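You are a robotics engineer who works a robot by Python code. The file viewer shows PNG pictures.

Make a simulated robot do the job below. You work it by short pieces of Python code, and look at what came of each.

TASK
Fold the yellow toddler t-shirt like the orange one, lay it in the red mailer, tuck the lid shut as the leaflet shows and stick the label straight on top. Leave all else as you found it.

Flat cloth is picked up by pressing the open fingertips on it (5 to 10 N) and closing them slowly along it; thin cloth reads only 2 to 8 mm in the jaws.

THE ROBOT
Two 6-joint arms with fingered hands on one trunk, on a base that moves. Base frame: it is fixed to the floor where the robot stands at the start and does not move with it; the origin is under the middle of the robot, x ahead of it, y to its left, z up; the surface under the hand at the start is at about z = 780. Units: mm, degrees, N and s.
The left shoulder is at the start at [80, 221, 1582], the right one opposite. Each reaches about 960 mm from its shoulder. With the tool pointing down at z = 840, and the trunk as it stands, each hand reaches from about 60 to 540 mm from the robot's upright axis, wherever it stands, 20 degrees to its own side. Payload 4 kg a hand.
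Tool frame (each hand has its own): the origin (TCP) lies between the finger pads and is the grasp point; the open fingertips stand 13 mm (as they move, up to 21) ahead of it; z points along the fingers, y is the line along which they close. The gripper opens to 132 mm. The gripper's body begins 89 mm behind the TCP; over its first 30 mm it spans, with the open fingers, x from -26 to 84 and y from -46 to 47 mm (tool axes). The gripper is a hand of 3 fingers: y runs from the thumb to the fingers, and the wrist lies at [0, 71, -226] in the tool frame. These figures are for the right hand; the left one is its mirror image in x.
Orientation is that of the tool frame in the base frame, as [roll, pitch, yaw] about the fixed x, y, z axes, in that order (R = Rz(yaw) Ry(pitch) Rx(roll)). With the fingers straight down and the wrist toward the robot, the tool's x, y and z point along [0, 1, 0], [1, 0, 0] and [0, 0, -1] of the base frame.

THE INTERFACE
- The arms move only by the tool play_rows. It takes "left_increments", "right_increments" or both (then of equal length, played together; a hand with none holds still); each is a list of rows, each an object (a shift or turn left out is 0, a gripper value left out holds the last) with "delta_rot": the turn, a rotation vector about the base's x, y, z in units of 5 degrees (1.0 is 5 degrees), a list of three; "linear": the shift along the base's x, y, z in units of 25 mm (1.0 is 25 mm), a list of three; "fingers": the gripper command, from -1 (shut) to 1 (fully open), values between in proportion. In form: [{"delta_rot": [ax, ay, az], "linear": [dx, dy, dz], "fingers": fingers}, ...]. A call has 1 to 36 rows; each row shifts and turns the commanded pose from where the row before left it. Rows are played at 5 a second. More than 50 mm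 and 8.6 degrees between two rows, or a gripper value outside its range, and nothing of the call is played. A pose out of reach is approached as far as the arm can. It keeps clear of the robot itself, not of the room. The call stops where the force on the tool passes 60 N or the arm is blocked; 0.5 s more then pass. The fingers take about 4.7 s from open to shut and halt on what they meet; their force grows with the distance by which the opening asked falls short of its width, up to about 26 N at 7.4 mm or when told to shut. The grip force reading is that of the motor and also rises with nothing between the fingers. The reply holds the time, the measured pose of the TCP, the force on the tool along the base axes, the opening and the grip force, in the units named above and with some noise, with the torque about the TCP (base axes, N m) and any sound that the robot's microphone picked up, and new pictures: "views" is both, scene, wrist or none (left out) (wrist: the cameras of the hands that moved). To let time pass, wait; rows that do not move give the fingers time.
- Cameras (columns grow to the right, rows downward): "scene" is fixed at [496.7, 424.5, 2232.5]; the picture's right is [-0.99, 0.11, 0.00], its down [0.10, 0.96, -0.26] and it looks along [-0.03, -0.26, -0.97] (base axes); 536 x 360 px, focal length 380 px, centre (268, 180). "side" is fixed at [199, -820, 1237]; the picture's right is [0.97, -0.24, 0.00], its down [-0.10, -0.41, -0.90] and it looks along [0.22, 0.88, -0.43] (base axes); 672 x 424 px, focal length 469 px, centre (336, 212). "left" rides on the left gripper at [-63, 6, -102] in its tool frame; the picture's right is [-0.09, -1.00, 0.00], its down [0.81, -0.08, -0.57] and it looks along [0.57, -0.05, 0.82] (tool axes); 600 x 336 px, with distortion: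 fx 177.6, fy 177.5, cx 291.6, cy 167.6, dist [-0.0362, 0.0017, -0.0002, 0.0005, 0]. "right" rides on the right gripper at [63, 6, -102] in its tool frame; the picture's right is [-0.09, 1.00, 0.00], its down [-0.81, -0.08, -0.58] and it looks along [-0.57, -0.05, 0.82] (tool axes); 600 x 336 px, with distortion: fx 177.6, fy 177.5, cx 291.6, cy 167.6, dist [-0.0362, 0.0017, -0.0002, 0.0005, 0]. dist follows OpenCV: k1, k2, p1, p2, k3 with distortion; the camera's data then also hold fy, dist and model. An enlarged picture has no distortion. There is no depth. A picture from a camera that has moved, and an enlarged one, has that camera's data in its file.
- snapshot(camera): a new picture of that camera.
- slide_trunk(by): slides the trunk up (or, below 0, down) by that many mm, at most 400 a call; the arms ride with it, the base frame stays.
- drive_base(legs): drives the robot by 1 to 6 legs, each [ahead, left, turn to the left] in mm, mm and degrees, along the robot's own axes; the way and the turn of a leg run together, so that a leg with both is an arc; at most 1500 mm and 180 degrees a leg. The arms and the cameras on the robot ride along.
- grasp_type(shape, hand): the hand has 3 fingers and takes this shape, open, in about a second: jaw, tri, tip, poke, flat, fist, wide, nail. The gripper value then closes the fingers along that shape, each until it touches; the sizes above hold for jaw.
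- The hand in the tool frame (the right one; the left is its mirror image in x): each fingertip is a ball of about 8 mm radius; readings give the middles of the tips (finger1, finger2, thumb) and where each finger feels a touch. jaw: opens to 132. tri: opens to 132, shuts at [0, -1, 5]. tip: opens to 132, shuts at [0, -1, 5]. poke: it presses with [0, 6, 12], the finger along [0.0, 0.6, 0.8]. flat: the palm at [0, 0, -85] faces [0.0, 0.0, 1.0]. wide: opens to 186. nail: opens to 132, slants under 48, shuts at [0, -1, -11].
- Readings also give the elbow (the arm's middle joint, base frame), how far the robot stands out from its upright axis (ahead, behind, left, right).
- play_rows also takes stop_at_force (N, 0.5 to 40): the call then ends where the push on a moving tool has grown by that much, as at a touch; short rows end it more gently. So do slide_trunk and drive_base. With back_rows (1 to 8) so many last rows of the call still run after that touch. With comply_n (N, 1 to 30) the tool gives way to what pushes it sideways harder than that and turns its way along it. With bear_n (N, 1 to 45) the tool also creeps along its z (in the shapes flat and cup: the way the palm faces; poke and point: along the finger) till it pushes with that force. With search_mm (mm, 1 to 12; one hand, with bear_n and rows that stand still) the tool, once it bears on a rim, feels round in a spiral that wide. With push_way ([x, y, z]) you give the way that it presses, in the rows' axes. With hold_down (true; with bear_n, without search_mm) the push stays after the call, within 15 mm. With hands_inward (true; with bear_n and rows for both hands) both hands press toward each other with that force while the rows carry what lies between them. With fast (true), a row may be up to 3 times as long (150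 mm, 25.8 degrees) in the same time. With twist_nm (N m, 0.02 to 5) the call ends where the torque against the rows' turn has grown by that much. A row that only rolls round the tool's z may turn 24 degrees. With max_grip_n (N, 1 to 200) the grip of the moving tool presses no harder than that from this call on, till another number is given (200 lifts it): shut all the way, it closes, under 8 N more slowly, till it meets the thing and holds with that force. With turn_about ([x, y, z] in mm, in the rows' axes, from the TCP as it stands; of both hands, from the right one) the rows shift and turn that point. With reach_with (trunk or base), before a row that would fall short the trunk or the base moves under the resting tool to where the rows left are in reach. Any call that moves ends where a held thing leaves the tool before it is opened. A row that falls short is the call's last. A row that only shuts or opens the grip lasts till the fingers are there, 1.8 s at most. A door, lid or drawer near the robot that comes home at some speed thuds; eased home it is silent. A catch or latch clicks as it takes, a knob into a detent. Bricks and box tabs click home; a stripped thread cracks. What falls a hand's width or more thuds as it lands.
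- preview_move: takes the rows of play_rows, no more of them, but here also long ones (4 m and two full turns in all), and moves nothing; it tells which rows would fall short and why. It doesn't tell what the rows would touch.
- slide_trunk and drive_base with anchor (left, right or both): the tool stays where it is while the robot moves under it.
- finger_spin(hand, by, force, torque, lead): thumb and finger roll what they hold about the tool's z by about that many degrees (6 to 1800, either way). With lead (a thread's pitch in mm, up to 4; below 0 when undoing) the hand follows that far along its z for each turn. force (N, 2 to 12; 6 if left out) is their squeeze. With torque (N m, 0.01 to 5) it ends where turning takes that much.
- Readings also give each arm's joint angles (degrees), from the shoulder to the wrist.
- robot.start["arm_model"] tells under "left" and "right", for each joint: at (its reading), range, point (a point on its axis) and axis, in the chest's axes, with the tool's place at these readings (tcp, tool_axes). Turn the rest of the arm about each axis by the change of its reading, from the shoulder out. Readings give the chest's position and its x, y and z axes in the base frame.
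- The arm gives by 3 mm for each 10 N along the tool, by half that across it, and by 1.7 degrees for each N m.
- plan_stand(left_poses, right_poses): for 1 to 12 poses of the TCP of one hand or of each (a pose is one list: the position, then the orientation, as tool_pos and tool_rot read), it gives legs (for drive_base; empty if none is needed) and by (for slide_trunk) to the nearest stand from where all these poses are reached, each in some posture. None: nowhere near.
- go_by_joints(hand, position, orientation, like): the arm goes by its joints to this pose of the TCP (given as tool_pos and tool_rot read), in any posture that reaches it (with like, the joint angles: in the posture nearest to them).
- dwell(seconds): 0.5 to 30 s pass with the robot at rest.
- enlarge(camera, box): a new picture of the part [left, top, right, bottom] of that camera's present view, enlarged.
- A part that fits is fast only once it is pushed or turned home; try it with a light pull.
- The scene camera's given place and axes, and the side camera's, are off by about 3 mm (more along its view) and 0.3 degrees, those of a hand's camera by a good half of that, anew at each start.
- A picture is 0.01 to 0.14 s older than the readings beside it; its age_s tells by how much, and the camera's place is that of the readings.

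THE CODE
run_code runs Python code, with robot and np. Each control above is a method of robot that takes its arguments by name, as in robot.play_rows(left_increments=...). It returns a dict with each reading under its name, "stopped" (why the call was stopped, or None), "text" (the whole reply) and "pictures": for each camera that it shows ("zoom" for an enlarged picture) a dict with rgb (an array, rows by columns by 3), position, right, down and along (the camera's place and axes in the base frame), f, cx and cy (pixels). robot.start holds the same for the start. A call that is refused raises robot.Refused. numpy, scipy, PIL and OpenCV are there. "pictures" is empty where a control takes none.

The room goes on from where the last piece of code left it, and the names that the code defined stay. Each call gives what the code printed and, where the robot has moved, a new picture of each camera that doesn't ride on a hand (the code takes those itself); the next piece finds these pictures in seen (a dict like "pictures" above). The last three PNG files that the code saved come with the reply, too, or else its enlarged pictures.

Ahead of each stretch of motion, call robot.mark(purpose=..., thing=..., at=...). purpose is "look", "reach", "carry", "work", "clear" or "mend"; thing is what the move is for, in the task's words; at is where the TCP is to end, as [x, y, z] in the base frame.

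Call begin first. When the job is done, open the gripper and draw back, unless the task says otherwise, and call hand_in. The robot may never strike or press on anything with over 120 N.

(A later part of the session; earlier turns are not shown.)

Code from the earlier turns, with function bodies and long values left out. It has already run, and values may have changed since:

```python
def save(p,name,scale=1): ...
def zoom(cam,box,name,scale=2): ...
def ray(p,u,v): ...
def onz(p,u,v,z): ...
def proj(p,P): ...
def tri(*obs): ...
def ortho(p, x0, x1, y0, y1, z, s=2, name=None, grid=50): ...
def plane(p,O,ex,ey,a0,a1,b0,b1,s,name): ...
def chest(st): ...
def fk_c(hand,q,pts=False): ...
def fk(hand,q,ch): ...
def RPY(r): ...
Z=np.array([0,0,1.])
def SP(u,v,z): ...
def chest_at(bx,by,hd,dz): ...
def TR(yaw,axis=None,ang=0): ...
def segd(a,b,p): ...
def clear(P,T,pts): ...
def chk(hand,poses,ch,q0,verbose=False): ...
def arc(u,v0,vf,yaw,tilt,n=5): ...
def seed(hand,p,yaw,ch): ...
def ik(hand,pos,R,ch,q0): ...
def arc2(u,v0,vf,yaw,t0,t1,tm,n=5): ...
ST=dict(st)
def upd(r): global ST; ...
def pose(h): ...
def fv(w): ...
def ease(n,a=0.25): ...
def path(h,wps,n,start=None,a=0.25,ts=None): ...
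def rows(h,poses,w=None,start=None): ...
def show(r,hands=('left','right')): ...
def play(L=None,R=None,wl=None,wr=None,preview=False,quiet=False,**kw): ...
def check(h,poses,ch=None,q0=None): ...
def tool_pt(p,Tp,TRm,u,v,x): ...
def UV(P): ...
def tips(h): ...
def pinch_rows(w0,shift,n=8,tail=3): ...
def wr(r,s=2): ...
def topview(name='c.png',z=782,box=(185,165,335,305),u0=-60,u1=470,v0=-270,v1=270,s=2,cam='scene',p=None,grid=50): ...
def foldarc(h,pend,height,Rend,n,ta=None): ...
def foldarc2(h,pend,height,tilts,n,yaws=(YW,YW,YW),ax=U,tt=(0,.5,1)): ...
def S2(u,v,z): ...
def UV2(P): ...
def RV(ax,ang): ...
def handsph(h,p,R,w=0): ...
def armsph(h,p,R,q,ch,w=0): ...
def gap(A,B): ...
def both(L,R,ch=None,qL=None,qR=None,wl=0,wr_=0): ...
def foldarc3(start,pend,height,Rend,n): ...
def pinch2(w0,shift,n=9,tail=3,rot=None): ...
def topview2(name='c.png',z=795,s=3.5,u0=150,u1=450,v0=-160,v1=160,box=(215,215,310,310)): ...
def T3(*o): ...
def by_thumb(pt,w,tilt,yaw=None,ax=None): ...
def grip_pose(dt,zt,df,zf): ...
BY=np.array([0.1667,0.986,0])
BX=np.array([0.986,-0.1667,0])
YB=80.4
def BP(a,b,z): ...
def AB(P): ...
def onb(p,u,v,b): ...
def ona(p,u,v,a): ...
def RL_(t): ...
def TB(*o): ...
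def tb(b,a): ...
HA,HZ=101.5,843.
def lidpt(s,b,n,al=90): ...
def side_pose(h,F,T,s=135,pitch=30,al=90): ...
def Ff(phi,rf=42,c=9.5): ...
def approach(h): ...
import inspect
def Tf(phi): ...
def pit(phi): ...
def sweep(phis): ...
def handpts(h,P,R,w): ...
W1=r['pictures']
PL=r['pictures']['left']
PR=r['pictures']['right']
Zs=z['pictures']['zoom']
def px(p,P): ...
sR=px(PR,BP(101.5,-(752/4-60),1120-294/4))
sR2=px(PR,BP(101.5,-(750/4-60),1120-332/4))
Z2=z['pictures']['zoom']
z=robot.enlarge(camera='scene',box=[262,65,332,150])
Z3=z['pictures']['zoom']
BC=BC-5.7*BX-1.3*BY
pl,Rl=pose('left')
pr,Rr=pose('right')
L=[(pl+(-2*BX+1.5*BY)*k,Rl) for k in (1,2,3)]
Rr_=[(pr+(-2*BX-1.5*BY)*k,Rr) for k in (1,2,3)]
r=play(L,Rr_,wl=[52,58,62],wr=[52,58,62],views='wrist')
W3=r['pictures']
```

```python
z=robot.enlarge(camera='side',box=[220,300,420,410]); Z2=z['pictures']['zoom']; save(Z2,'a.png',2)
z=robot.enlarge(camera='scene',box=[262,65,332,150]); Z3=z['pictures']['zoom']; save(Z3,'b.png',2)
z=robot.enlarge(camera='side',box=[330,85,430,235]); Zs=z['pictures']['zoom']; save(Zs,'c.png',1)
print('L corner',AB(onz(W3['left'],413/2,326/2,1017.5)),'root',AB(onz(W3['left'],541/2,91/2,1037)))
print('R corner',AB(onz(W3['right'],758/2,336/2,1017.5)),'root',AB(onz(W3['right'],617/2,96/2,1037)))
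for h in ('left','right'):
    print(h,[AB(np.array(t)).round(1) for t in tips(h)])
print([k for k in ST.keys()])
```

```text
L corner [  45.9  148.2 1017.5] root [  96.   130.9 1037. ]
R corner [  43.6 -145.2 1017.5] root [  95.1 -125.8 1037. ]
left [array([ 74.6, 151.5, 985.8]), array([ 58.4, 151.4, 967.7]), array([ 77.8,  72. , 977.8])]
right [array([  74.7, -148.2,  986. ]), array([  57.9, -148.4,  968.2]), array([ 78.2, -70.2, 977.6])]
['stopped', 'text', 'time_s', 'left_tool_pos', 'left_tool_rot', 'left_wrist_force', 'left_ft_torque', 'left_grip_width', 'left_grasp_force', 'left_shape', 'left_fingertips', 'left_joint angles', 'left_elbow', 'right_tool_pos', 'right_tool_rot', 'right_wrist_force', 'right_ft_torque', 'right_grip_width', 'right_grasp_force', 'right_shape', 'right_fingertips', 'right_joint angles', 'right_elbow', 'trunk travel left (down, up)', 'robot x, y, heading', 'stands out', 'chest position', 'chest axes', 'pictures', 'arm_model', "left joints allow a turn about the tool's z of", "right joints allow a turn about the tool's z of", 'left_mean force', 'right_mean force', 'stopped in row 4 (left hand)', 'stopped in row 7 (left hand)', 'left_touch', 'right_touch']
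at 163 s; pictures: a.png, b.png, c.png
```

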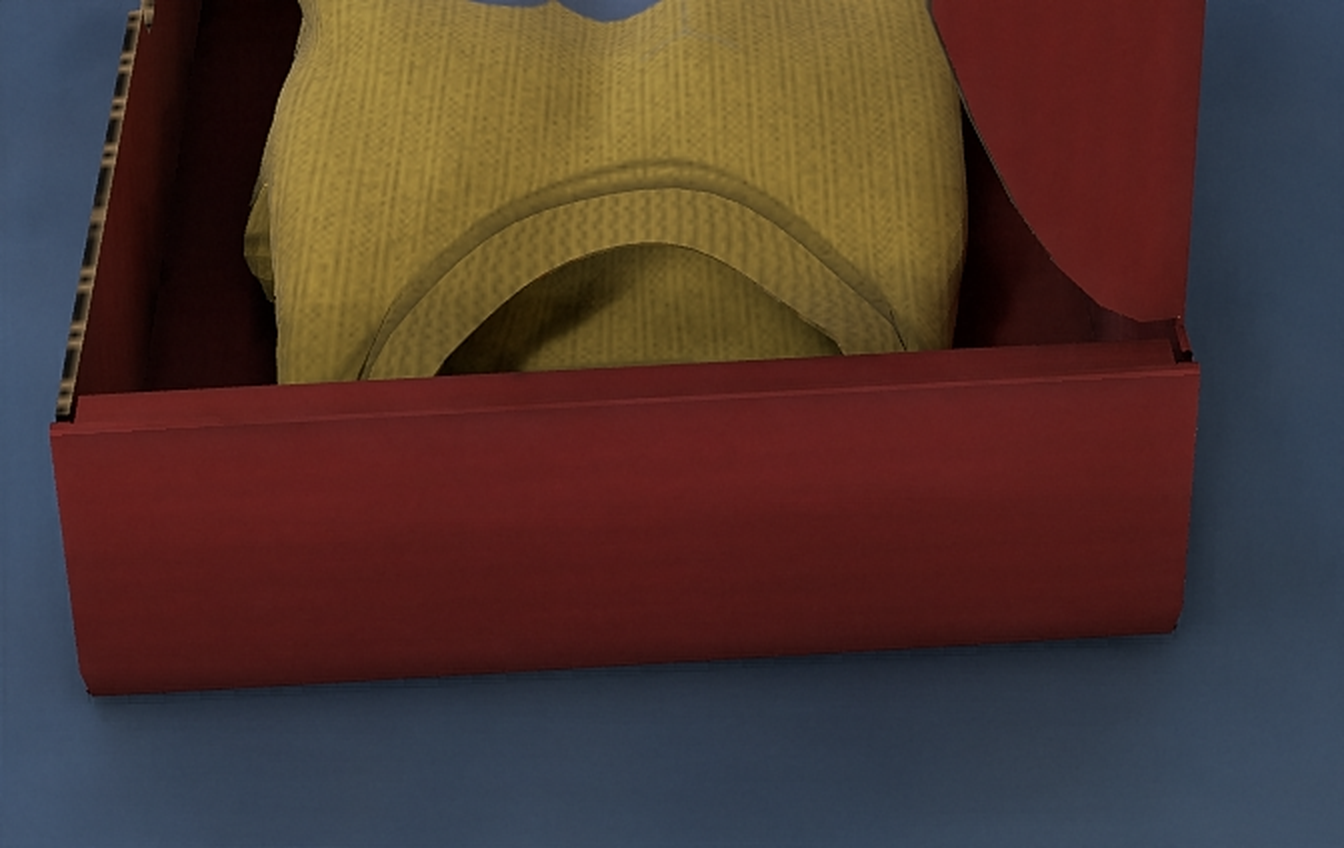

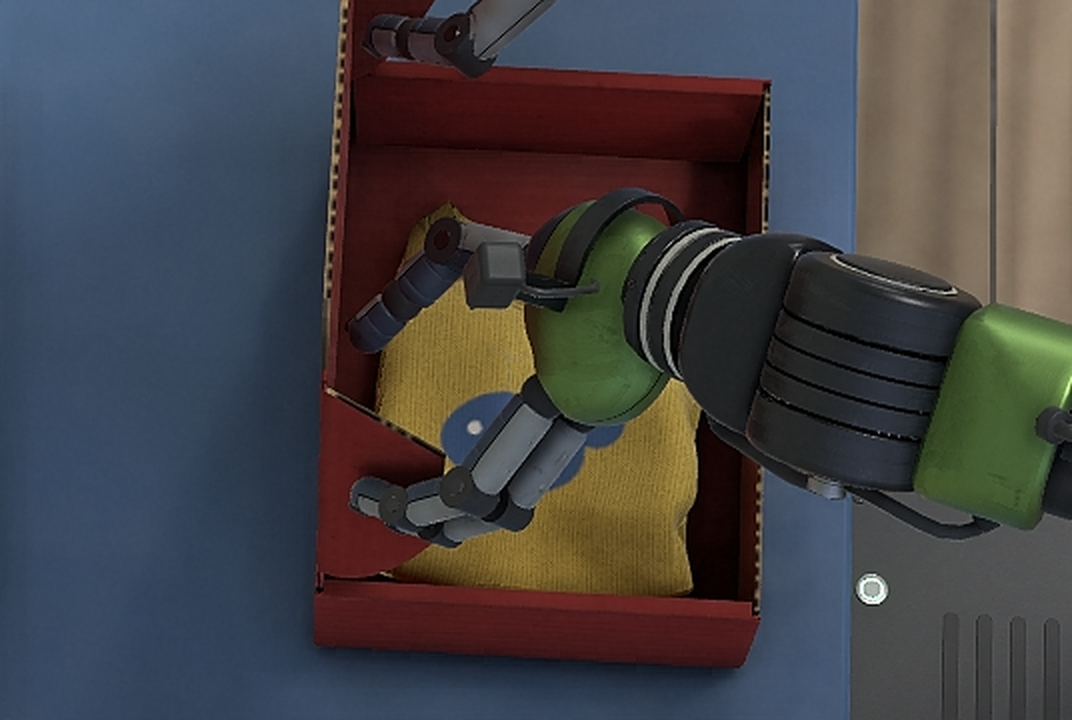

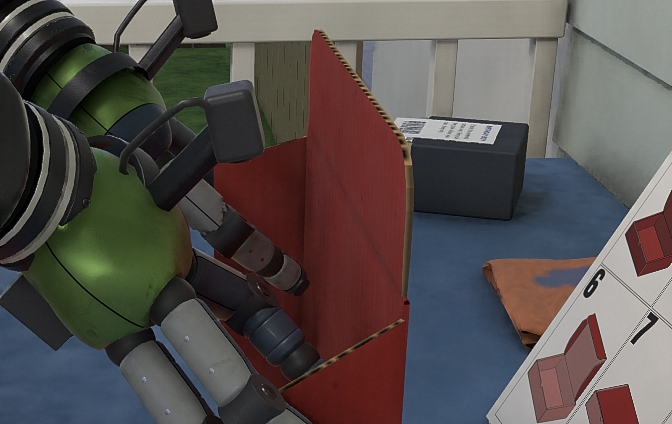

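```python
print('FR top tri',TB((Z2,50,427,2),(Z3,771,81,2)))
print('FR top side',AB(onz(Z2,50/2,427/2,843)),'BR',AB(onz(Z2,1199/2,366/2,843)),'FRb',AB(onz(Z2,89/2,694/2,780)),'BRb',AB(onz(Z2,1176/2,631/2,780)))
print('scene',[AB(onz(Z3,u/2,v/2,843)) for u,v in [(771,81),(760,617),(315,594)]])
for k in ('left','right'): print(k,ST[k+'_ft_torque'],ST[k+'_wrist_force'],ST[k+'_fingertips'])
```

```text
FR top tri (array([-110.9, -138.3,  843.2]), [0.8, 0.8])
FR top side [-111.8 -138.   843. ] BR [  94.9 -137.5  843. ] FRb [-110.6 -139.4  780. ] BRb [  93.7 -139.2  780. ]
scene [array([-110.1, -138.3,  843. ]), array([-111.2,  138.9,  843. ]), array([ 94.2, 140.1, 843. ])]
left [0.27, 0.59, 0.13] [2.2, -1.6, 3.0] [[-12.3, 38.7, 5.0], [11.9, 41.2, 5.3], [0.4, -40.3, 3.4]]
right [-0.29, -0.01, -0.28] [0.3, 1.8, -0.4] [[12.2, 37.9, 5.1], [-12.1, 40.8, 4.8], [-0.2, -39.7, 3.8]]
at 163 s; pictures: none, as the robot has not moved
```

```python
BC=BC-8.5*BX+1.5*BY
HA=103.
out={}
for h in ('left','right'):
    q=[side_pose(h,Ff(p,rf=40)+np.array([1,0]),T,pitch=42) for p,T in [(64,(76,16)),(56,(80,15)),(49,(83,14)),(45,(85,14))]]
    out[h]=[x[0] for x in q]; print([round(x[1],1) for x in q],[AB(x[0][0]).round(1) for x in q],AB(pose(h)[0]).round(1))
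robot.mark(purpose='clear',thing='red mailer lid side flaps',at=[float(x) for x in out['left'][-1][0]])
r=play(out['left'],out['right'],wl=62,wr=62,views='wrist'); wr(r); W4=r['pictures']
for h in ('left','right'): print(h,[AB(np.array(t)).round(1) for t in tips(h)])
```

```text
[np.float64(62.3), np.float64(62.0), np.float64(61.7), np.float64(61.0)] [array([ 79.7, 115.6, 980.7]), array([ 82.2, 119.7, 980.7]), array([ 84.7, 122.7, 980.7]), array([ 85.9, 124.5, 980.7])] [ 77.5 109.9 980.2]
[np.float64(62.3), np.float64(62.0), np.float64(61.7), np.float64(61.0)] [array([  79.7, -115.6,  980.7]), array([  82.2, -119.7,  980.7]), array([  84.7, -122.7,  980.7]), array([  85.9, -124.5,  980.7])] [  77.6 -110.4  980.3]
t 164.2 stopped: None
left [406.9, -140.7, 981.4] [179.7, 47.8, 170.7] F [1.2, -1.5, 2.7] w 61.4 g 0.0
right [365.7, -384.8, 981.2] [179.7, -47.8, -10.0] F [-0.1, 2.1, -0.7] w 61.2 g 0.0
  > left joints allow a turn about the tool's z of: [290.0, -40.0]
  > right joints allow a turn about the tool's z of: [40.0, -280.0]
left [array([ 97.3, 162.5, 987.3]), array([ 81.7, 162.5, 969.8]), array([ 88.3,  83.5, 978.7])]
right [array([  97.3, -161.8,  986.9]), array([  80.6, -162.7,  969.6]), array([ 88.8, -84.2, 978.4])]
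at 164 s; pictures: scene, side, a.png, b.png
```

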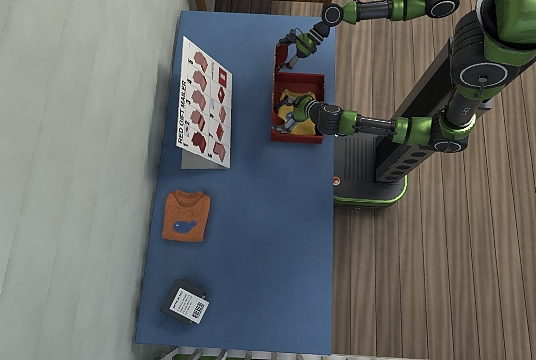

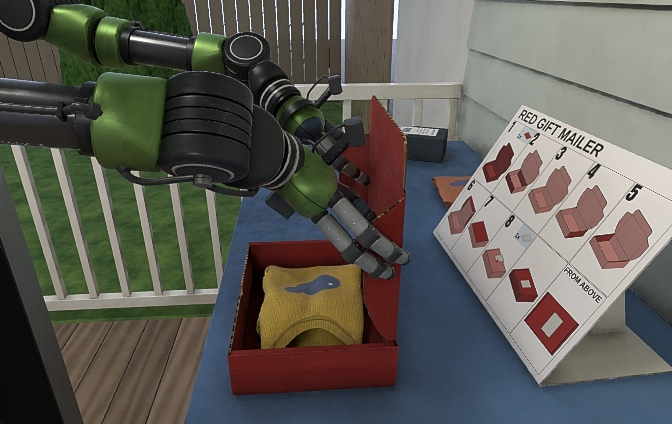

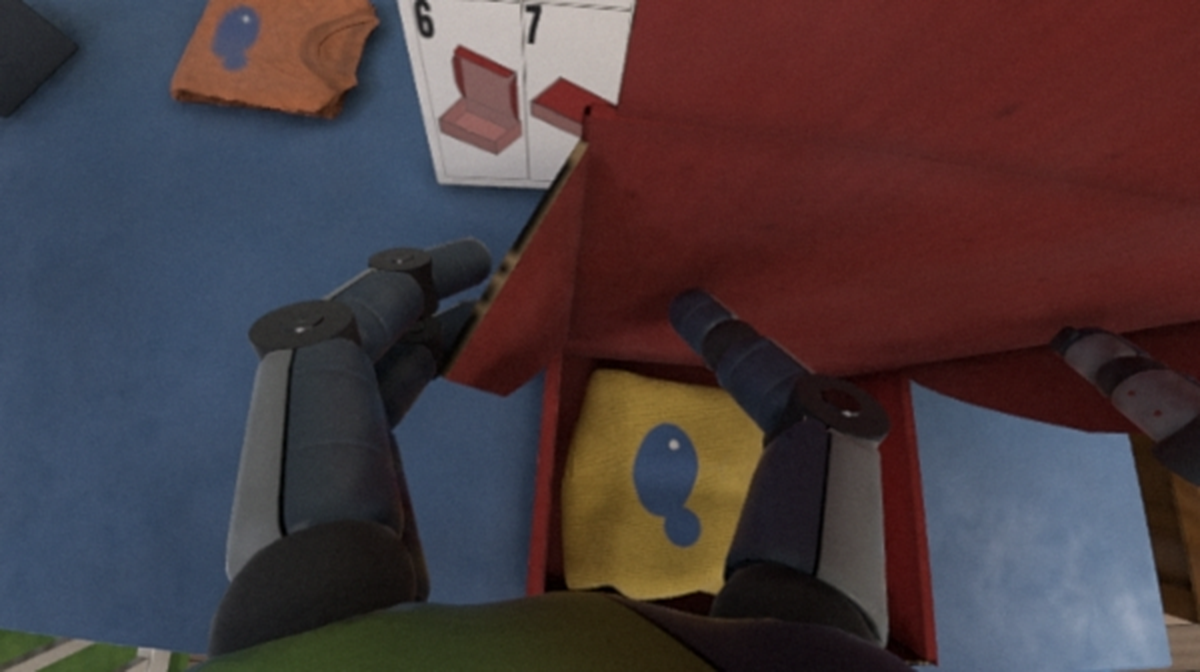

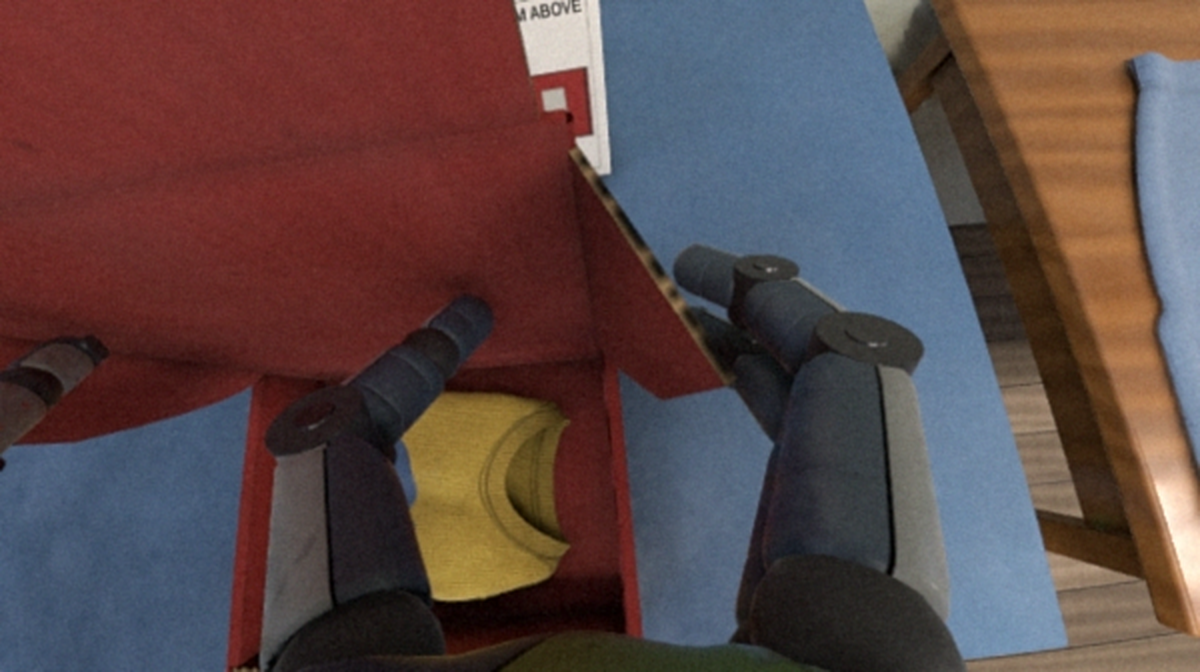

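```python
def flapang(p,c,r0,sg):
    C=AB(onz(p,c[0]/2,c[1]/2,1017.5)); R0=AB(onz(p,r0[0]/2,r0[1]/2,1037)); d=C-R0
    return C.round(1),R0.round(1),np.degrees(np.arctan2(-d[0],sg*d[1])).round(1)
print(flapang(W4['left'],(443,377),(583,143),1)); print(flapang(W4['right'],(731,386),(574,151),-1))
print(flapang(W3['left'],(413,326),(541,91),1)); print(flapang(W3['right'],(758,336),(617,96),-1))
print(flapang(W1['left'],(528,318),(432,58),1)); print(flapang(W1['right'],(643,325),(722,58),-1))
z=robot.enlarge(camera='side',box=[440,135,540,245]); save(z['pictures']['zoom'],'a.png',2)
```

```text
(array([  57.9,  155.3, 1017.5]), array([ 104.9,  128.9, 1037. ]), np.float64(60.7))
(array([  55.7, -156.3, 1017.5]), array([ 102.7, -127. , 1037. ]), np.float64(58.1))
(array([  54.4,  146.7, 1017.5]), array([ 104.5,  129.4, 1037. ]), np.float64(71.0))
(array([  52.1, -146.7, 1017.5]), array([ 103.6, -127.3, 1037. ]), np.float64(69.4))
(array([  65.1,  102.6, 1017.5]), array([ 113. ,  128.6, 1037. ]), np.float64(118.5))
(array([  62.7, -103.4, 1017.5]), array([ 111.7, -125.9, 1037. ]), np.float64(114.7))
at 164 s; pictures: a.png
```

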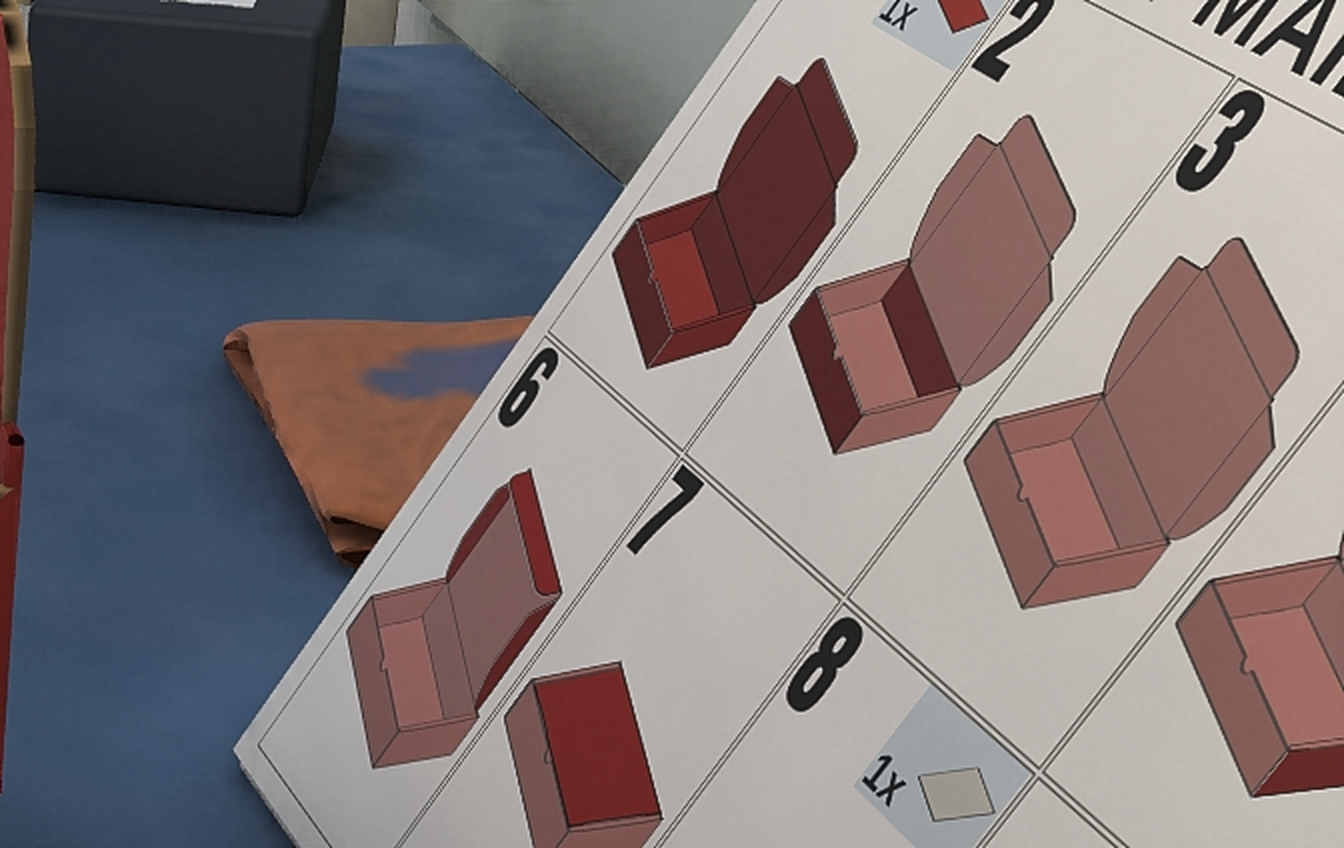

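```python
HA=103.5
def pinch_pose(h,bt,nt,g,w,pitch=42,s=135,al=90):
    sg=1 if h=='left' else -1; a=np.radians(al); g=np.radians(g); p=np.radians(pitch)
    es=-np.cos(a)*BX+np.sin(a)*Z; en=-np.sin(a)*BX-np.cos(a)*Z; eb=sg*BY
    y=np.cos(g)*eb+np.sin(g)*en; fw=np.sin(g)*eb-np.cos(g)*en; z=np.cos(p)*fw-np.sin(p)*es
    R=np.stack([np.cross(y,z),y,z],1)
    return lidpt(s,sg*bt,nt,al)-R@np.array([0,-(w/2+9),4]),R
for g in (-65,-75,-85,-90):
  for pitch in (20,30,42):
    print(g,pitch,end=' ')
    for h in ('left','right'):
        for bt in (165,100):
            q,e=ik(h,*pinch_pose(h,bt,28.5,g,21,pitch),chest(ST),[11,-11,0,88,70,-75,12]); print(q.round(),round(e,1),end=' | ')
    print()
print(ST['left_joint angles'],ST['right_joint angles'])
print([ (j['range']) for j in robot.start['arm_model']['left']['joints']] if 'joints' in robot.start['arm_model']['left'] else robot.start['arm_model']['left'].keys())
```

```text
-65 20 [  23.   13.    0.   51.   57. -115.  -26.] 14.7 | [  16.    9.    0.   59.   62. -112.  -18.] 0.0 | [  24.   18.    0.   44.   54. -115.  -30.] 19.3 | [  17.   11.    0.   57.   61. -114.  -20.] 0.0 | 
-65 30 [  21.    9.    0.   64.   54. -115.  -14.] 15.8 | [  13.    7.    0.   69.   58. -112.   -7.] 0.0 | [  22.   12.    0.   60.   52. -115.  -16.] 22.5 | [  15.    8.    0.   67.   57. -114.   -9.] 0.0 | 
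-65 42 [  17.    7.    0.   73.   48. -115.   -1.] 18.3 | [   9.    6.    0.   77.   52. -113.    6.] 0.0 | [  18.    9.    0.   70.   47. -115.   -4.] 25.3 | [  11.    7.    0.   75.   51. -115.    4.] 0.0 | 
-75 20 [  22.   31.    0.   21.   45. -115.  -42.] 17.3 | [  13.   17.    0.   46.   56. -115.  -27.] 9.4 | [  23.   34.    0.   17.   43. -115.  -44.] 12.1 | [  15.   22.    0.   38.   53. -115.  -32.] 13.8 | 
-75 30 [  19.   23.    0.   40.   45. -115.  -29.] 33.8 | [  11.   13.    0.   59.   53. -115.  -15.] 12.3 | [  20.   30.    0.   27.   41. -115.  -35.] 31.6 | [  12.   15.    0.   55.   51. -115.  -18.] 19.4 | 
-75 42 [  15.   14.    0.   62.   43. -115.  -12.] 40.2 | [   7.   11.    0.   69.   48. -115.   -2.] 15.9 | [  16.   18.    0.   54.   40. -115.  -16.] 44.4 | [   8.   12.    0.   66.   46. -115.   -5.] 23.4 | 
-85 20 [  19.   39.    0.    7.   37. -114.  -50.] 0.0 | [  12.   32.    0.   21.   45. -115.  -41.] 8.0 | [  20.   40.    0.    9.   35. -115.  -50.] 5.7 | [  13.   35.    0.   17.   43. -115.  -44.] 4.3 | 
-85 30 [  17.   37.    0.   17.   34. -115.  -41.] 22.7 | [   9.   27.    0.   33.   44. -115.  -30.] 25.1 | [  18.   39.    0.   14.   32. -115.  -43.] 17.1 | [  11.   32.    0.   26.   40. -115.  -34.] 23.7 | 
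-85 42 [  14.   34.    0.   27.   31. -115.  -30.] 44.4 | [   5.   19.    0.   54.   41. -115.  -14.] 35.5 | [  15.   37.    0.   22.   29. -115.  -33.] 40.1 | [   7.   24.    0.   46.   38. -115.  -19.] 39.3 | 
-90 20 [  18.   40.    0.    8.   34. -115.  -51.] 8.7 | [  11.   37.    0.   14.   41. -115.  -45.] 0.0 | [  19.   42.    0.    6.   32. -115.  -52.] 14.9 | [  12.   38.    0.   12.   39. -115.  -47.] 4.4 | 
-90 30 [  16.   40.    0.   13.   31. -115.  -44.] 14.6 | [   8.   34.    0.   22.   39. -115.  -36.] 20.2 | [  17.   45.    0.    2.   28. -111.  -48.] 6.7 | [  10.   36.    0.   19.   36. -115.  -39.] 16.9 | 
-90 42 [  13.   38.    0.   20.   27. -115.  -34.] 38.4 | [   5.   29.    0.   37.   36. -115.  -23.] 38.4 | [  14.   40.    0.   18.   25. -115.  -36.] 33.5 | [   6.   33.    0.   29.   33. -115.  -28.] 37.4 | 
[-9.0, -20.5, 0.0, 102.6, 51.7, -42.5, 54.9] [-4.7, -20.1, 0.0, 102.4, 54.1, -47.0, 50.4]
dict_keys(['at', 'range', 'point', 'axis', 'slides', 'tcp', 'tool_axes'])
at 164 s; pictures: none, as the robot has not moved
```

```python
for g in (-58,-65,-72,-80):
  for pitch in (-5,5,15):
    print(g,pitch,end=' ')
    for h in ('left','right'):
        for bt in (162,98):
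            q,e=ik(h,*pinch_pose(h,bt,30,g,25,pitch,s=125),chest(ST),[11,-11,0,88,70,-75,12]); print(q.round(),round(e,1),end=' | ')
    print()
print(robot.start['arm_model']['left']['range'], ST['stands out'], ST['robot x, y, heading'], AB(np.array([*ST['robot x, y, heading'][:2],0])))
```

```text
-58 -5 [  27.   26.    0.   12.   64. -112.  -59.] 19.5 | [  18.   24.    0.   12.   71. -107.  -59.] 9.8 | [  28.   27.    0.   12.   62. -113.  -58.] 25.0 | [  20.   25.    0.   12.   69. -108.  -58.] 14.0 | 
-58 5 [  27.   19.    0.   30.   63. -113.  -44.] 0.0 | [  18.   12.    0.   40.   71. -108.  -38.] 0.0 | [  28.   25.    0.   20.   59. -112.  -49.] 0.0 | [  20.   15.    0.   37.   68. -109.  -40.] 0.0 | 
-58 15 [  26.   11.    0.   51.   62. -113.  -28.] 0.0 | [  17.    6.    0.   57.   68. -107.  -23.] 0.0 | [  27.   14.    0.   47.   60. -115.  -30.] 0.0 | [  19.    8.    0.   54.   66. -109.  -24.] 0.0 | 
-65 -5 [  26.   28.    0.   12.   59. -114.  -58.] 31.7 | [  17.   26.    0.   12.   66. -110.  -58.] 21.9 | [  27.   29.    0.   11.   57. -115.  -59.] 37.4 | [  19.   27.    0.   12.   64. -111.  -57.] 26.2 | 
-65 5 [  26.   29.    0.   12.   55. -112.  -53.] 5.5 | [  17.   21.    0.   27.   65. -110.  -45.] 0.0 | [  27.   30.    0.   12.   54. -113.  -53.] 11.4 | [  19.   28.    0.   14.   61. -109.  -51.] 0.0 | 
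-65 15 [  24.   18.    0.   40.   57. -115.  -34.] 4.8 | [  16.   12.    0.   49.   63. -111.  -27.] 0.0 | [  25.   22.    0.   32.   53. -115.  -38.] 5.9 | [  18.   14.    0.   46.   61. -112.  -29.] 0.0 | 
-72 -5 [  24.   31.    0.    8.   54. -115.  -61.] 44.7 | [  16.   28.    0.   12.   62. -113.  -57.] 34.3 | [  25.   33.    0.    6.   52. -115.  -61.] 51.0 | [  18.   29.    0.   12.   60. -114.  -57.] 38.8 | 
-72 5 [  24.   31.    0.   12.   51. -114.  -54.] 18.3 | [  16.   30.    0.   12.   58. -110.  -52.] 8.3 | [  25.   32.    0.   12.   49. -115.  -54.] 24.2 | [  17.   30.    0.   12.   56. -111.  -52.] 12.9 | 
-72 15 [  23.   27.    0.   24.   49. -115.  -43.] 3.9 | [  15.   18.    0.   40.   58. -114.  -33.] 0.0 | [  24.   31.    0.   17.   46. -114.  -47.] 0.0 | [  16.   21.    0.   35.   56. -115.  -35.] 0.0 | 
-80 -5 [  22.   35.    0.    3.   48. -115.  -63.] 60.9 | [  15.   31.    0.   10.   57. -115.  -58.] 49.0 | [  23.   37.    0.    2.   46. -115.  -64.] 67.5 | [  16.   33.    0.    8.   54. -115.  -59.] 54.0 | 
-80 5 [  22.   35.    0.    8.   46. -115.  -56.] 33.2 | [  14.   32.    0.   12.   53. -113.  -52.] 23.3 | [  23.   36.    0.    7.   44. -115.  -57.] 39.6 | [  16.   32.    0.   12.   51. -114.  -53.] 27.9 | 
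-80 15 [  21.   35.    0.   12.   43. -114.  -50.] 8.1 | [  13.   30.    0.   20.   50. -113.  -43.] 0.0 | [  22.   36.    0.   12.   41. -115.  -50.] 14.0 | [  15.   34.    0.   12.   47. -112.  -47.] 3.4 | 
[[-107.0, 107.0], [-66.0, 124.0], [0.0, 0.0], [2.0, 147.0], [-164.0, 164.0], [-115.0, 115.0], [-172.0, 172.0]] [510.0, 290.0, 300.0, 300.0] [-91.8, -169.1, -10.4] [-401.3   12.6    0. ]
at 164 s; pictures: none, as the robot has not moved
```

```python
def fing_pose(h,bf,nf,g,w,pitch,s=135,da=0):
    P,R=pinch_pose(h,0,0,g,w,pitch,s); sg=1 if h=='left' else -1
    return lidpt(s,sg*bf,nf)+da*BX-R@np.array([0,w/2+8,5]),R
def Fc(phi,extra=0):
    f=np.radians(phi); r=45-8*(f-np.radians(60)); c=9.5+4.1*abs(np.cos(f))+extra
    return 128+r*np.cos(f)+c*np.sin(f), r*np.sin(f)-c*np.cos(f)
def sw2(h,phis): return [fing_pose(h,*Fc(p),0,30,20,da=8*(p-60)/85) for p in phis]
PP={}
for h in ('left','right'):
    end=fing_pose(h,*Fc(60,4),0,30,20)
    # approach: keep the fingers' path straight while the grip narrows
    ap=[]
    for t in ease(7):
        w=61+(30-61)*t; ap.append(fing_pose(h,162.5+(Fc(60,4)[0]-162.5)*t+2*np.sin(np.pi*t),14+(Fc(60,4)[1]-14)*t,0,w,42-22*t))
    PP[h]=ap+sw2(h,[62,70,79,88,97,106,115,123,130,135])
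WW=[61+(30-61)*t for t in ease(7)]+[30]*10
QL,QR=both(PP['left'],PP['right'],wl=30,wr_=30); print(QL.round()[::3])
both(sw2('left',[140,150]),sw2('right',[140,150]),qL=QL[-1],qR=QR[-1],wl=30,wr_=30)
for i in (0,3,6,10,16): print(handpts('left',*PP['left'][i],WW[i]))
print(np.round(WW))
```

```text
left err 0.0 lidclear 43 min [-21. -25.   0.  90.  55. -42. -10.] max [ -6. -21.   0. 102. 107. -20.  50.] maxstep 11.0
right err 0.0 lidclear 44 min [-16. -25.   0.  90.  57. -46.  -7.] max [ -0. -20.   0. 101. 101. -26.  46.] maxstep 10.0
gap (55, 7, 7) 16
[[ -8. -21.   0. 102.  55. -42.  50.]
 [ -6. -24.   0.  97.  75. -35.  22.]
 [ -6. -25.   0.  92.  97. -34.  -6.]
 [-12. -25.   0.  92. 101. -29.  -8.]
 [-18. -24.   0.  91. 105. -24. -10.]
 [-21. -23.   0.  90. 107. -21. -10.]]
left err 0.0 lidclear 63 min [-22. -22.   0.  89. 107. -20. -10.] max [-21. -21.   0.  90. 107. -20. -10.] maxstep 1.0
right err 0.0 lidclear 63 min [-17. -22.   0.  90. 101. -26.  -6.] max [-16. -22.   0.  90. 101. -25.  -6.] maxstep 1.0
gap (43, 7, 7) 1
{'f1': array([ 80., 163., 969.]), 'f2': array([ 96., 163., 987.]), 'th': array([ 87.,  87., 979.]), 'k1': array([  42.,  181., 1001.]), 'k2': array([  58.,  181., 1020.]), 'kt': array([  50.,   71., 1010.]), 'body': array([ -11.,  126., 1062.]), 'cam': array([  52.,  132., 1101.])}
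{'f1': array([ 74., 165., 968.]), 'f2': array([ 85., 165., 988.]), 'th': array([ 79., 105., 978.]), 'k1': array([ 30., 187., 992.]), 'k2': array([  42.,  187., 1013.]), 'kt': array([  36.,   84., 1002.]), 'body': array([ -34.,  136., 1041.]), 'cam': array([  20.,  142., 1091.])}
{'f1': array([ 68., 164., 967.]), 'f2': array([ 76., 164., 989.]), 'th': array([ 71., 117., 978.]), 'k1': array([ 21., 190., 984.]), 'k2': array([  29.,  190., 1006.]), 'kt': array([ 25.,  92., 995.]), 'body': array([ -50.,  141., 1022.]), 'cam': array([  -4.,  147., 1080.])}
{'f1': array([ 61., 139., 967.]), 'f2': array([ 70., 139., 989.]), 'th': array([ 64.,  92., 978.]), 'k1': array([ 14., 165., 984.]), 'k2': array([  23.,  165., 1006.]), 'kt': array([ 18.,  67., 995.]), 'body': array([ -57.,  116., 1022.]), 'cam': array([ -11.,  122., 1080.])}
{'f1': array([ 73., 112., 967.]), 'f2': array([ 81., 112., 989.]), 'th': array([ 76.,  65., 978.]), 'k1': array([ 26., 138., 984.]), 'k2': array([  34.,  138., 1006.]), 'kt': array([ 30.,  41., 995.]), 'body': array([ -45.,   89., 1022.]), 'cam': array([   1.,   95., 1080.])}
[59. 53. 48. 43. 38. 32. 30. 30. 30. 30. 30. 30. 30. 30. 30. 30. 30.]
at 164 s; pictures: none, as the robot has not moved
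```

```python
robot.mark(purpose='work',thing='red mailer lid side flaps',at=[float(x) for x in PP['left'][-1][0]])
r=play(PP['left'],PP['right'],wl=WW,wr=WW,views='wrist'); wr(r); W5=r['pictures']
for h in ('left','right'): print(h,[AB(np.array(t)).round(1) for t in tips(h)])
```

```text
t 168.2 stopped: None
left [387.8, -171.2, 979.2] [179.7, 70.1, 170.1] F [1.7, 1.6, 6.2] w 30.1 g 0.1
right [358.0, -349.6, 979.4] [-180.0, -70.2, -9.5] F [-1.1, -0.6, 0.9] w 29.6 g 0.1
  > left_touch: [[-12.0, 19.2, 8.4], -, -]
  > right_touch: [[11.5, 20.5, 8.8], [-10.8, 15.3, 9.3], -]
  > left joints allow a turn about the tool's z of: [0.0, -30.0]
  > right joints allow a turn about the tool's z of: [40.0, -290.0]
left [array([ 81.2, 115.4, 987.9]), array([ 72.8, 112.4, 966.1]), array([ 75.8,  66.2, 977.9])]
right [array([  81.9, -114.3,  987.7]), array([  72.8, -112.4,  966.4]), array([ 76. , -66.1, 977.6])]
at 168 s; pictures: scene, side, a.png, b.png
```

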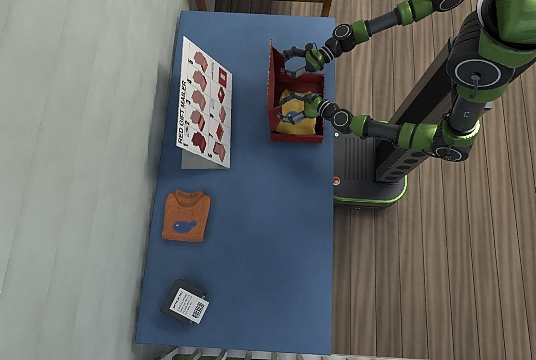

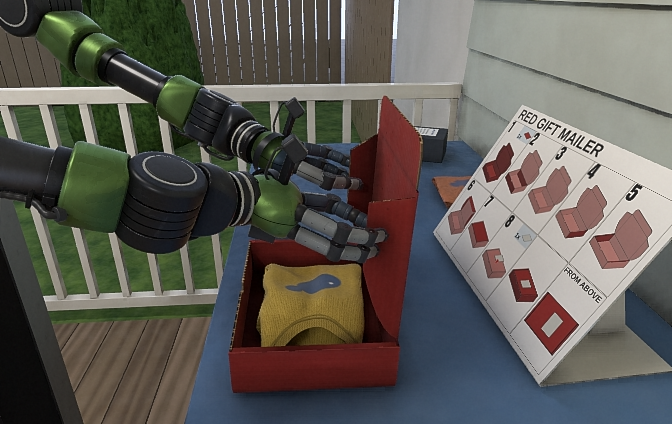

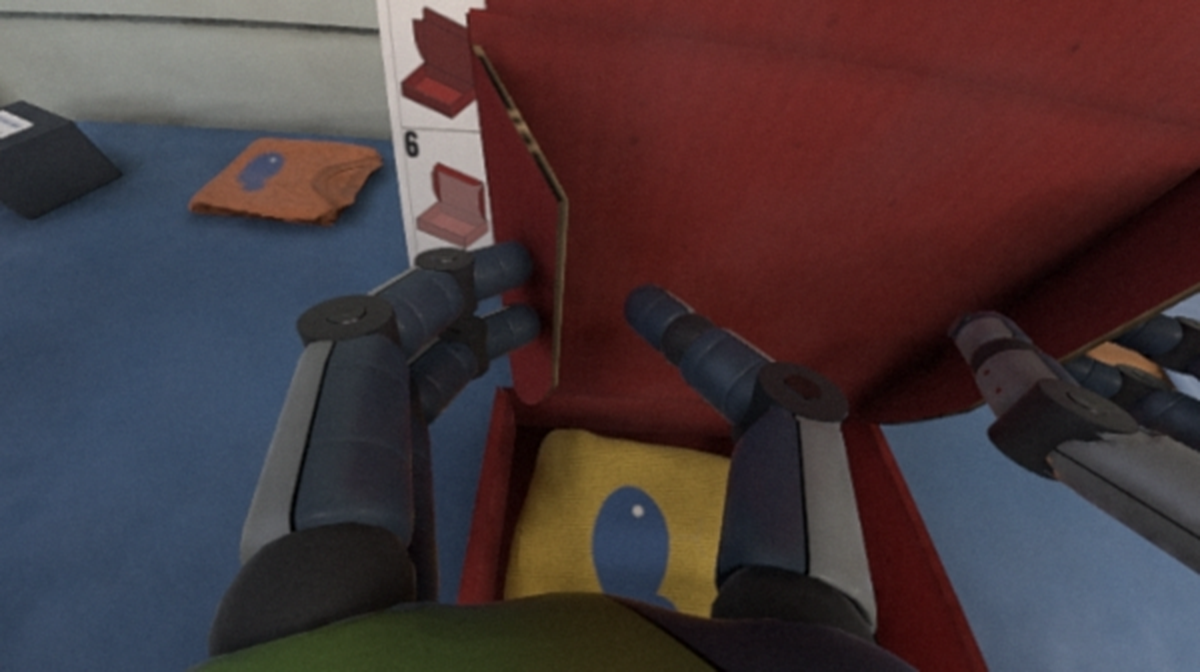

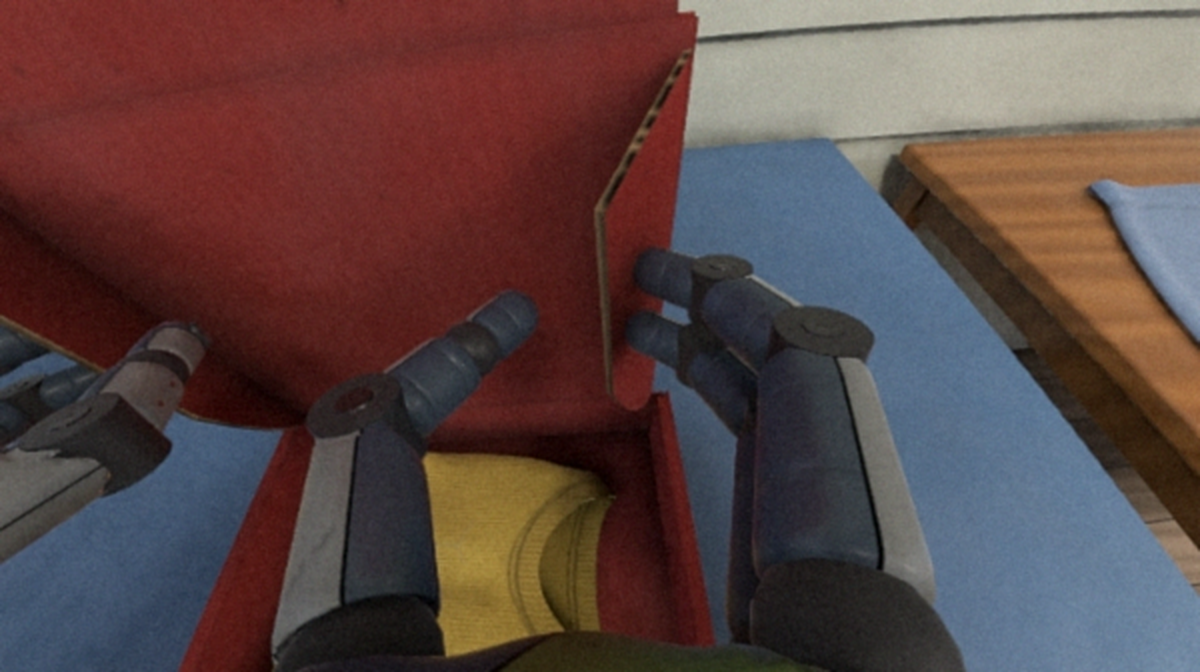

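```python
print(flapang(W5['left'],(564,197),(477,48),1)); print(flapang(W5['right'],(599,208),(689,50),-1))
z=robot.enlarge(camera='side',box=[220,85,460,405]); Zs=z['pictures']['zoom']; save(Zs,'a.png',2)
```

```text
(array([  80.6,   99.3, 1017.5]), array([ 120.3,  127.7, 1037. ]), np.float64(125.6))
(array([  75.5,  -98.1, 1017.5]), array([ 117.4, -126.9, 1037. ]), np.float64(124.5))
at 169 s; pictures: a.png
```

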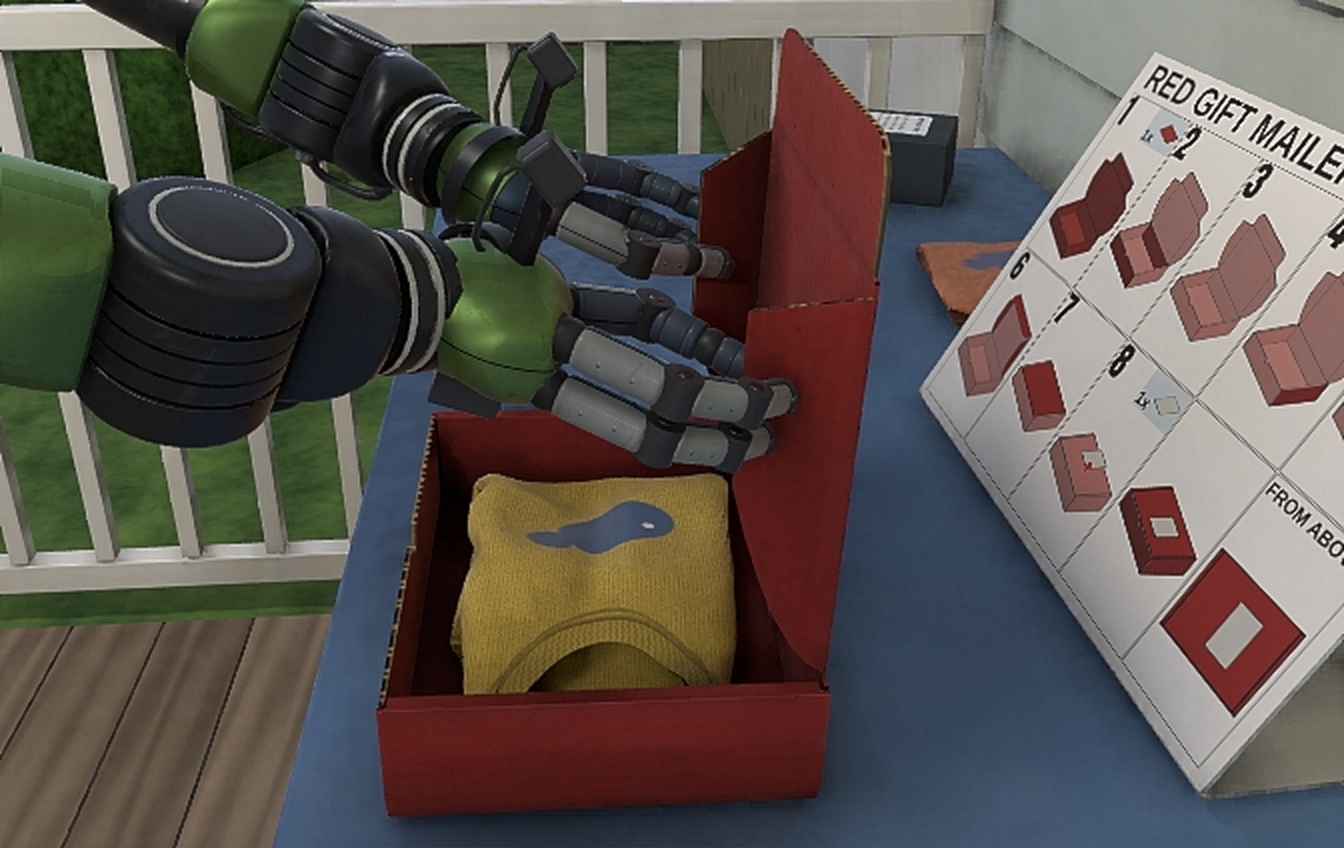

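```python
pl,Rl=pose('left'); pr,Rr=pose('right')
L=[(pl+(6*BX-12*BY)*k/4,Rl) for k in (1,2,3,4,4,4)]; Rr_=[(pr+(6*BX+12*BY)*k/4,Rr) for k in (1,2,3,4,4,4)]
robot.mark(purpose='work',thing='red mailer lid side flaps',at=[float(x) for x in L[-1][0]])
r=play(L,Rr_,views='wrist'); wr(r); W6=r['pictures']
for h in ('left','right'): print(h,[AB(np.array(t)).round(1) for t in tips(h)])
```

```text
t 170.0 stopped: None
left [392.3, -185.4, 979.0] [-180.0, 70.0, 170.3] F [1.5, -1.8, 5.1] w 29.9 g 0.0
right [367.0, -338.6, 979.1] [-179.7, -70.1, -9.7] F [0.0, 2.6, -0.3] w 28.9 g 0.1
  > left_mean force: [1.36, -1.76, 4.94]
  > right_mean force: [-0.2, 2.69, -0.42]
  > left joints allow a turn about the tool's z of: [0.0, 0.0]
  > right joints allow a turn about the tool's z of: [30.0, -290.0]
left [array([ 87.3,  98.1, 989.5]), array([ 79.6, 100.6, 965.6]), array([ 82.5,  52.9, 977.7])]
right [array([ 88.6, -98.2, 988.7]), array([  80. , -100.4,  966.4]), array([ 83. , -53.7, 977.3])]
at 170 s; pictures: scene, side, a.png, b.png
```

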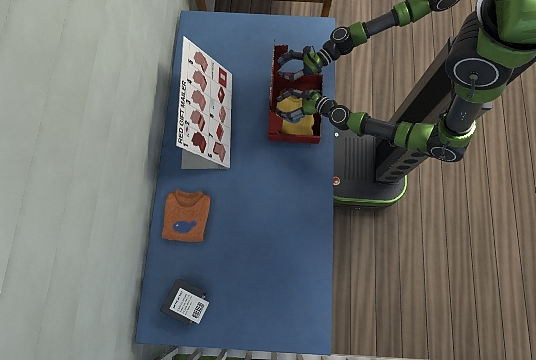

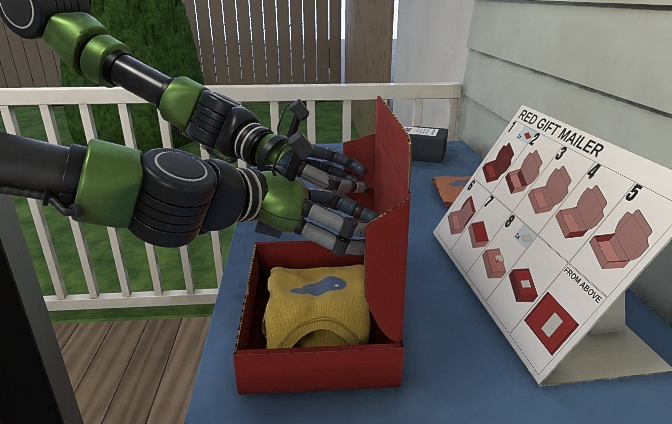

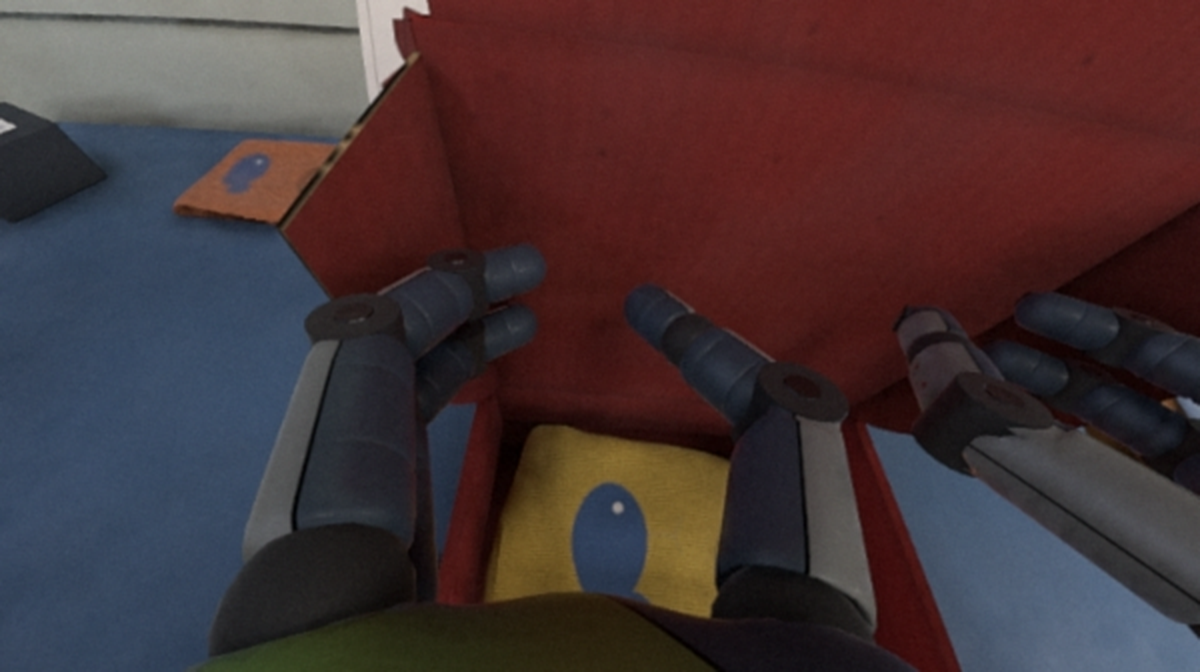

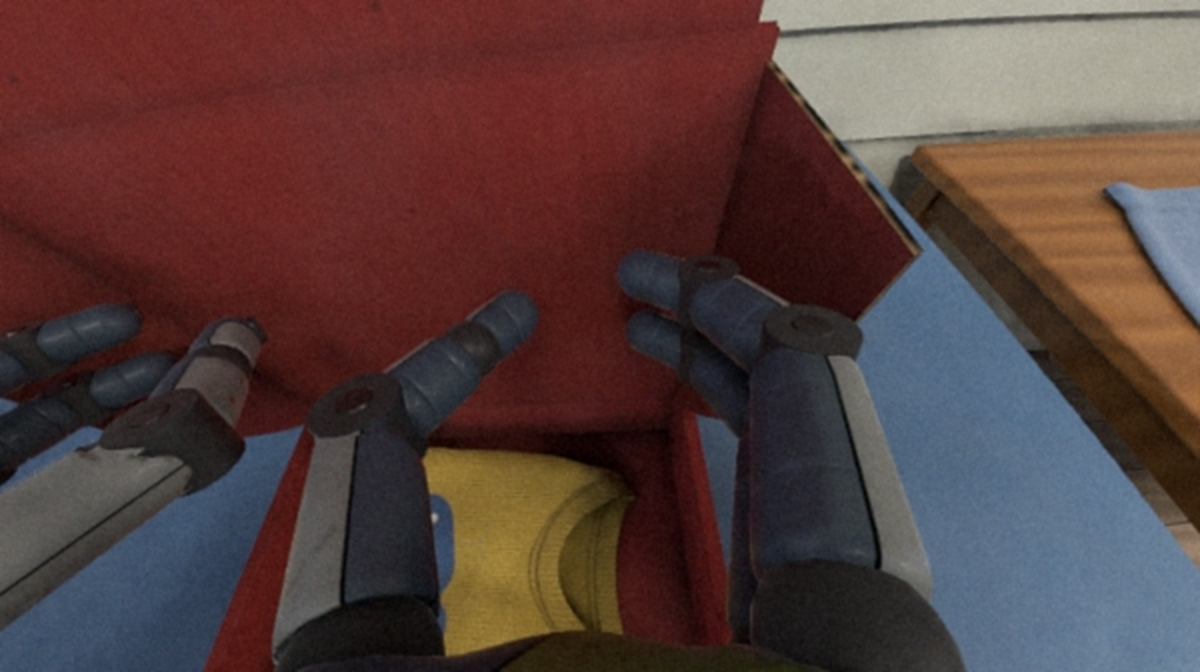

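```python
print(flapang(W6['left'],(281,228),(417,56),1)); print(flapang(W6['right'],(918,251),(772,63),-1))
z=robot.enlarge(camera='side',box=[220,85,460,405]); Zs=z['pictures']['zoom']; save(Zs,'a.png',2)
z=robot.enlarge(camera='scene',box=[255,35,335,150]); Z3=z['pictures']['zoom']; save(Z3,'b.png',2)
```

```text
(array([  66.4,  149.4, 1017.5]), array([ 115.9,  128.2, 1037. ]), np.float64(66.8))
(array([  58.7, -152.2, 1017.5]), array([ 109. , -131.9, 1037. ]), np.float64(68.1))
at 170 s; pictures: a.png, b.png
```

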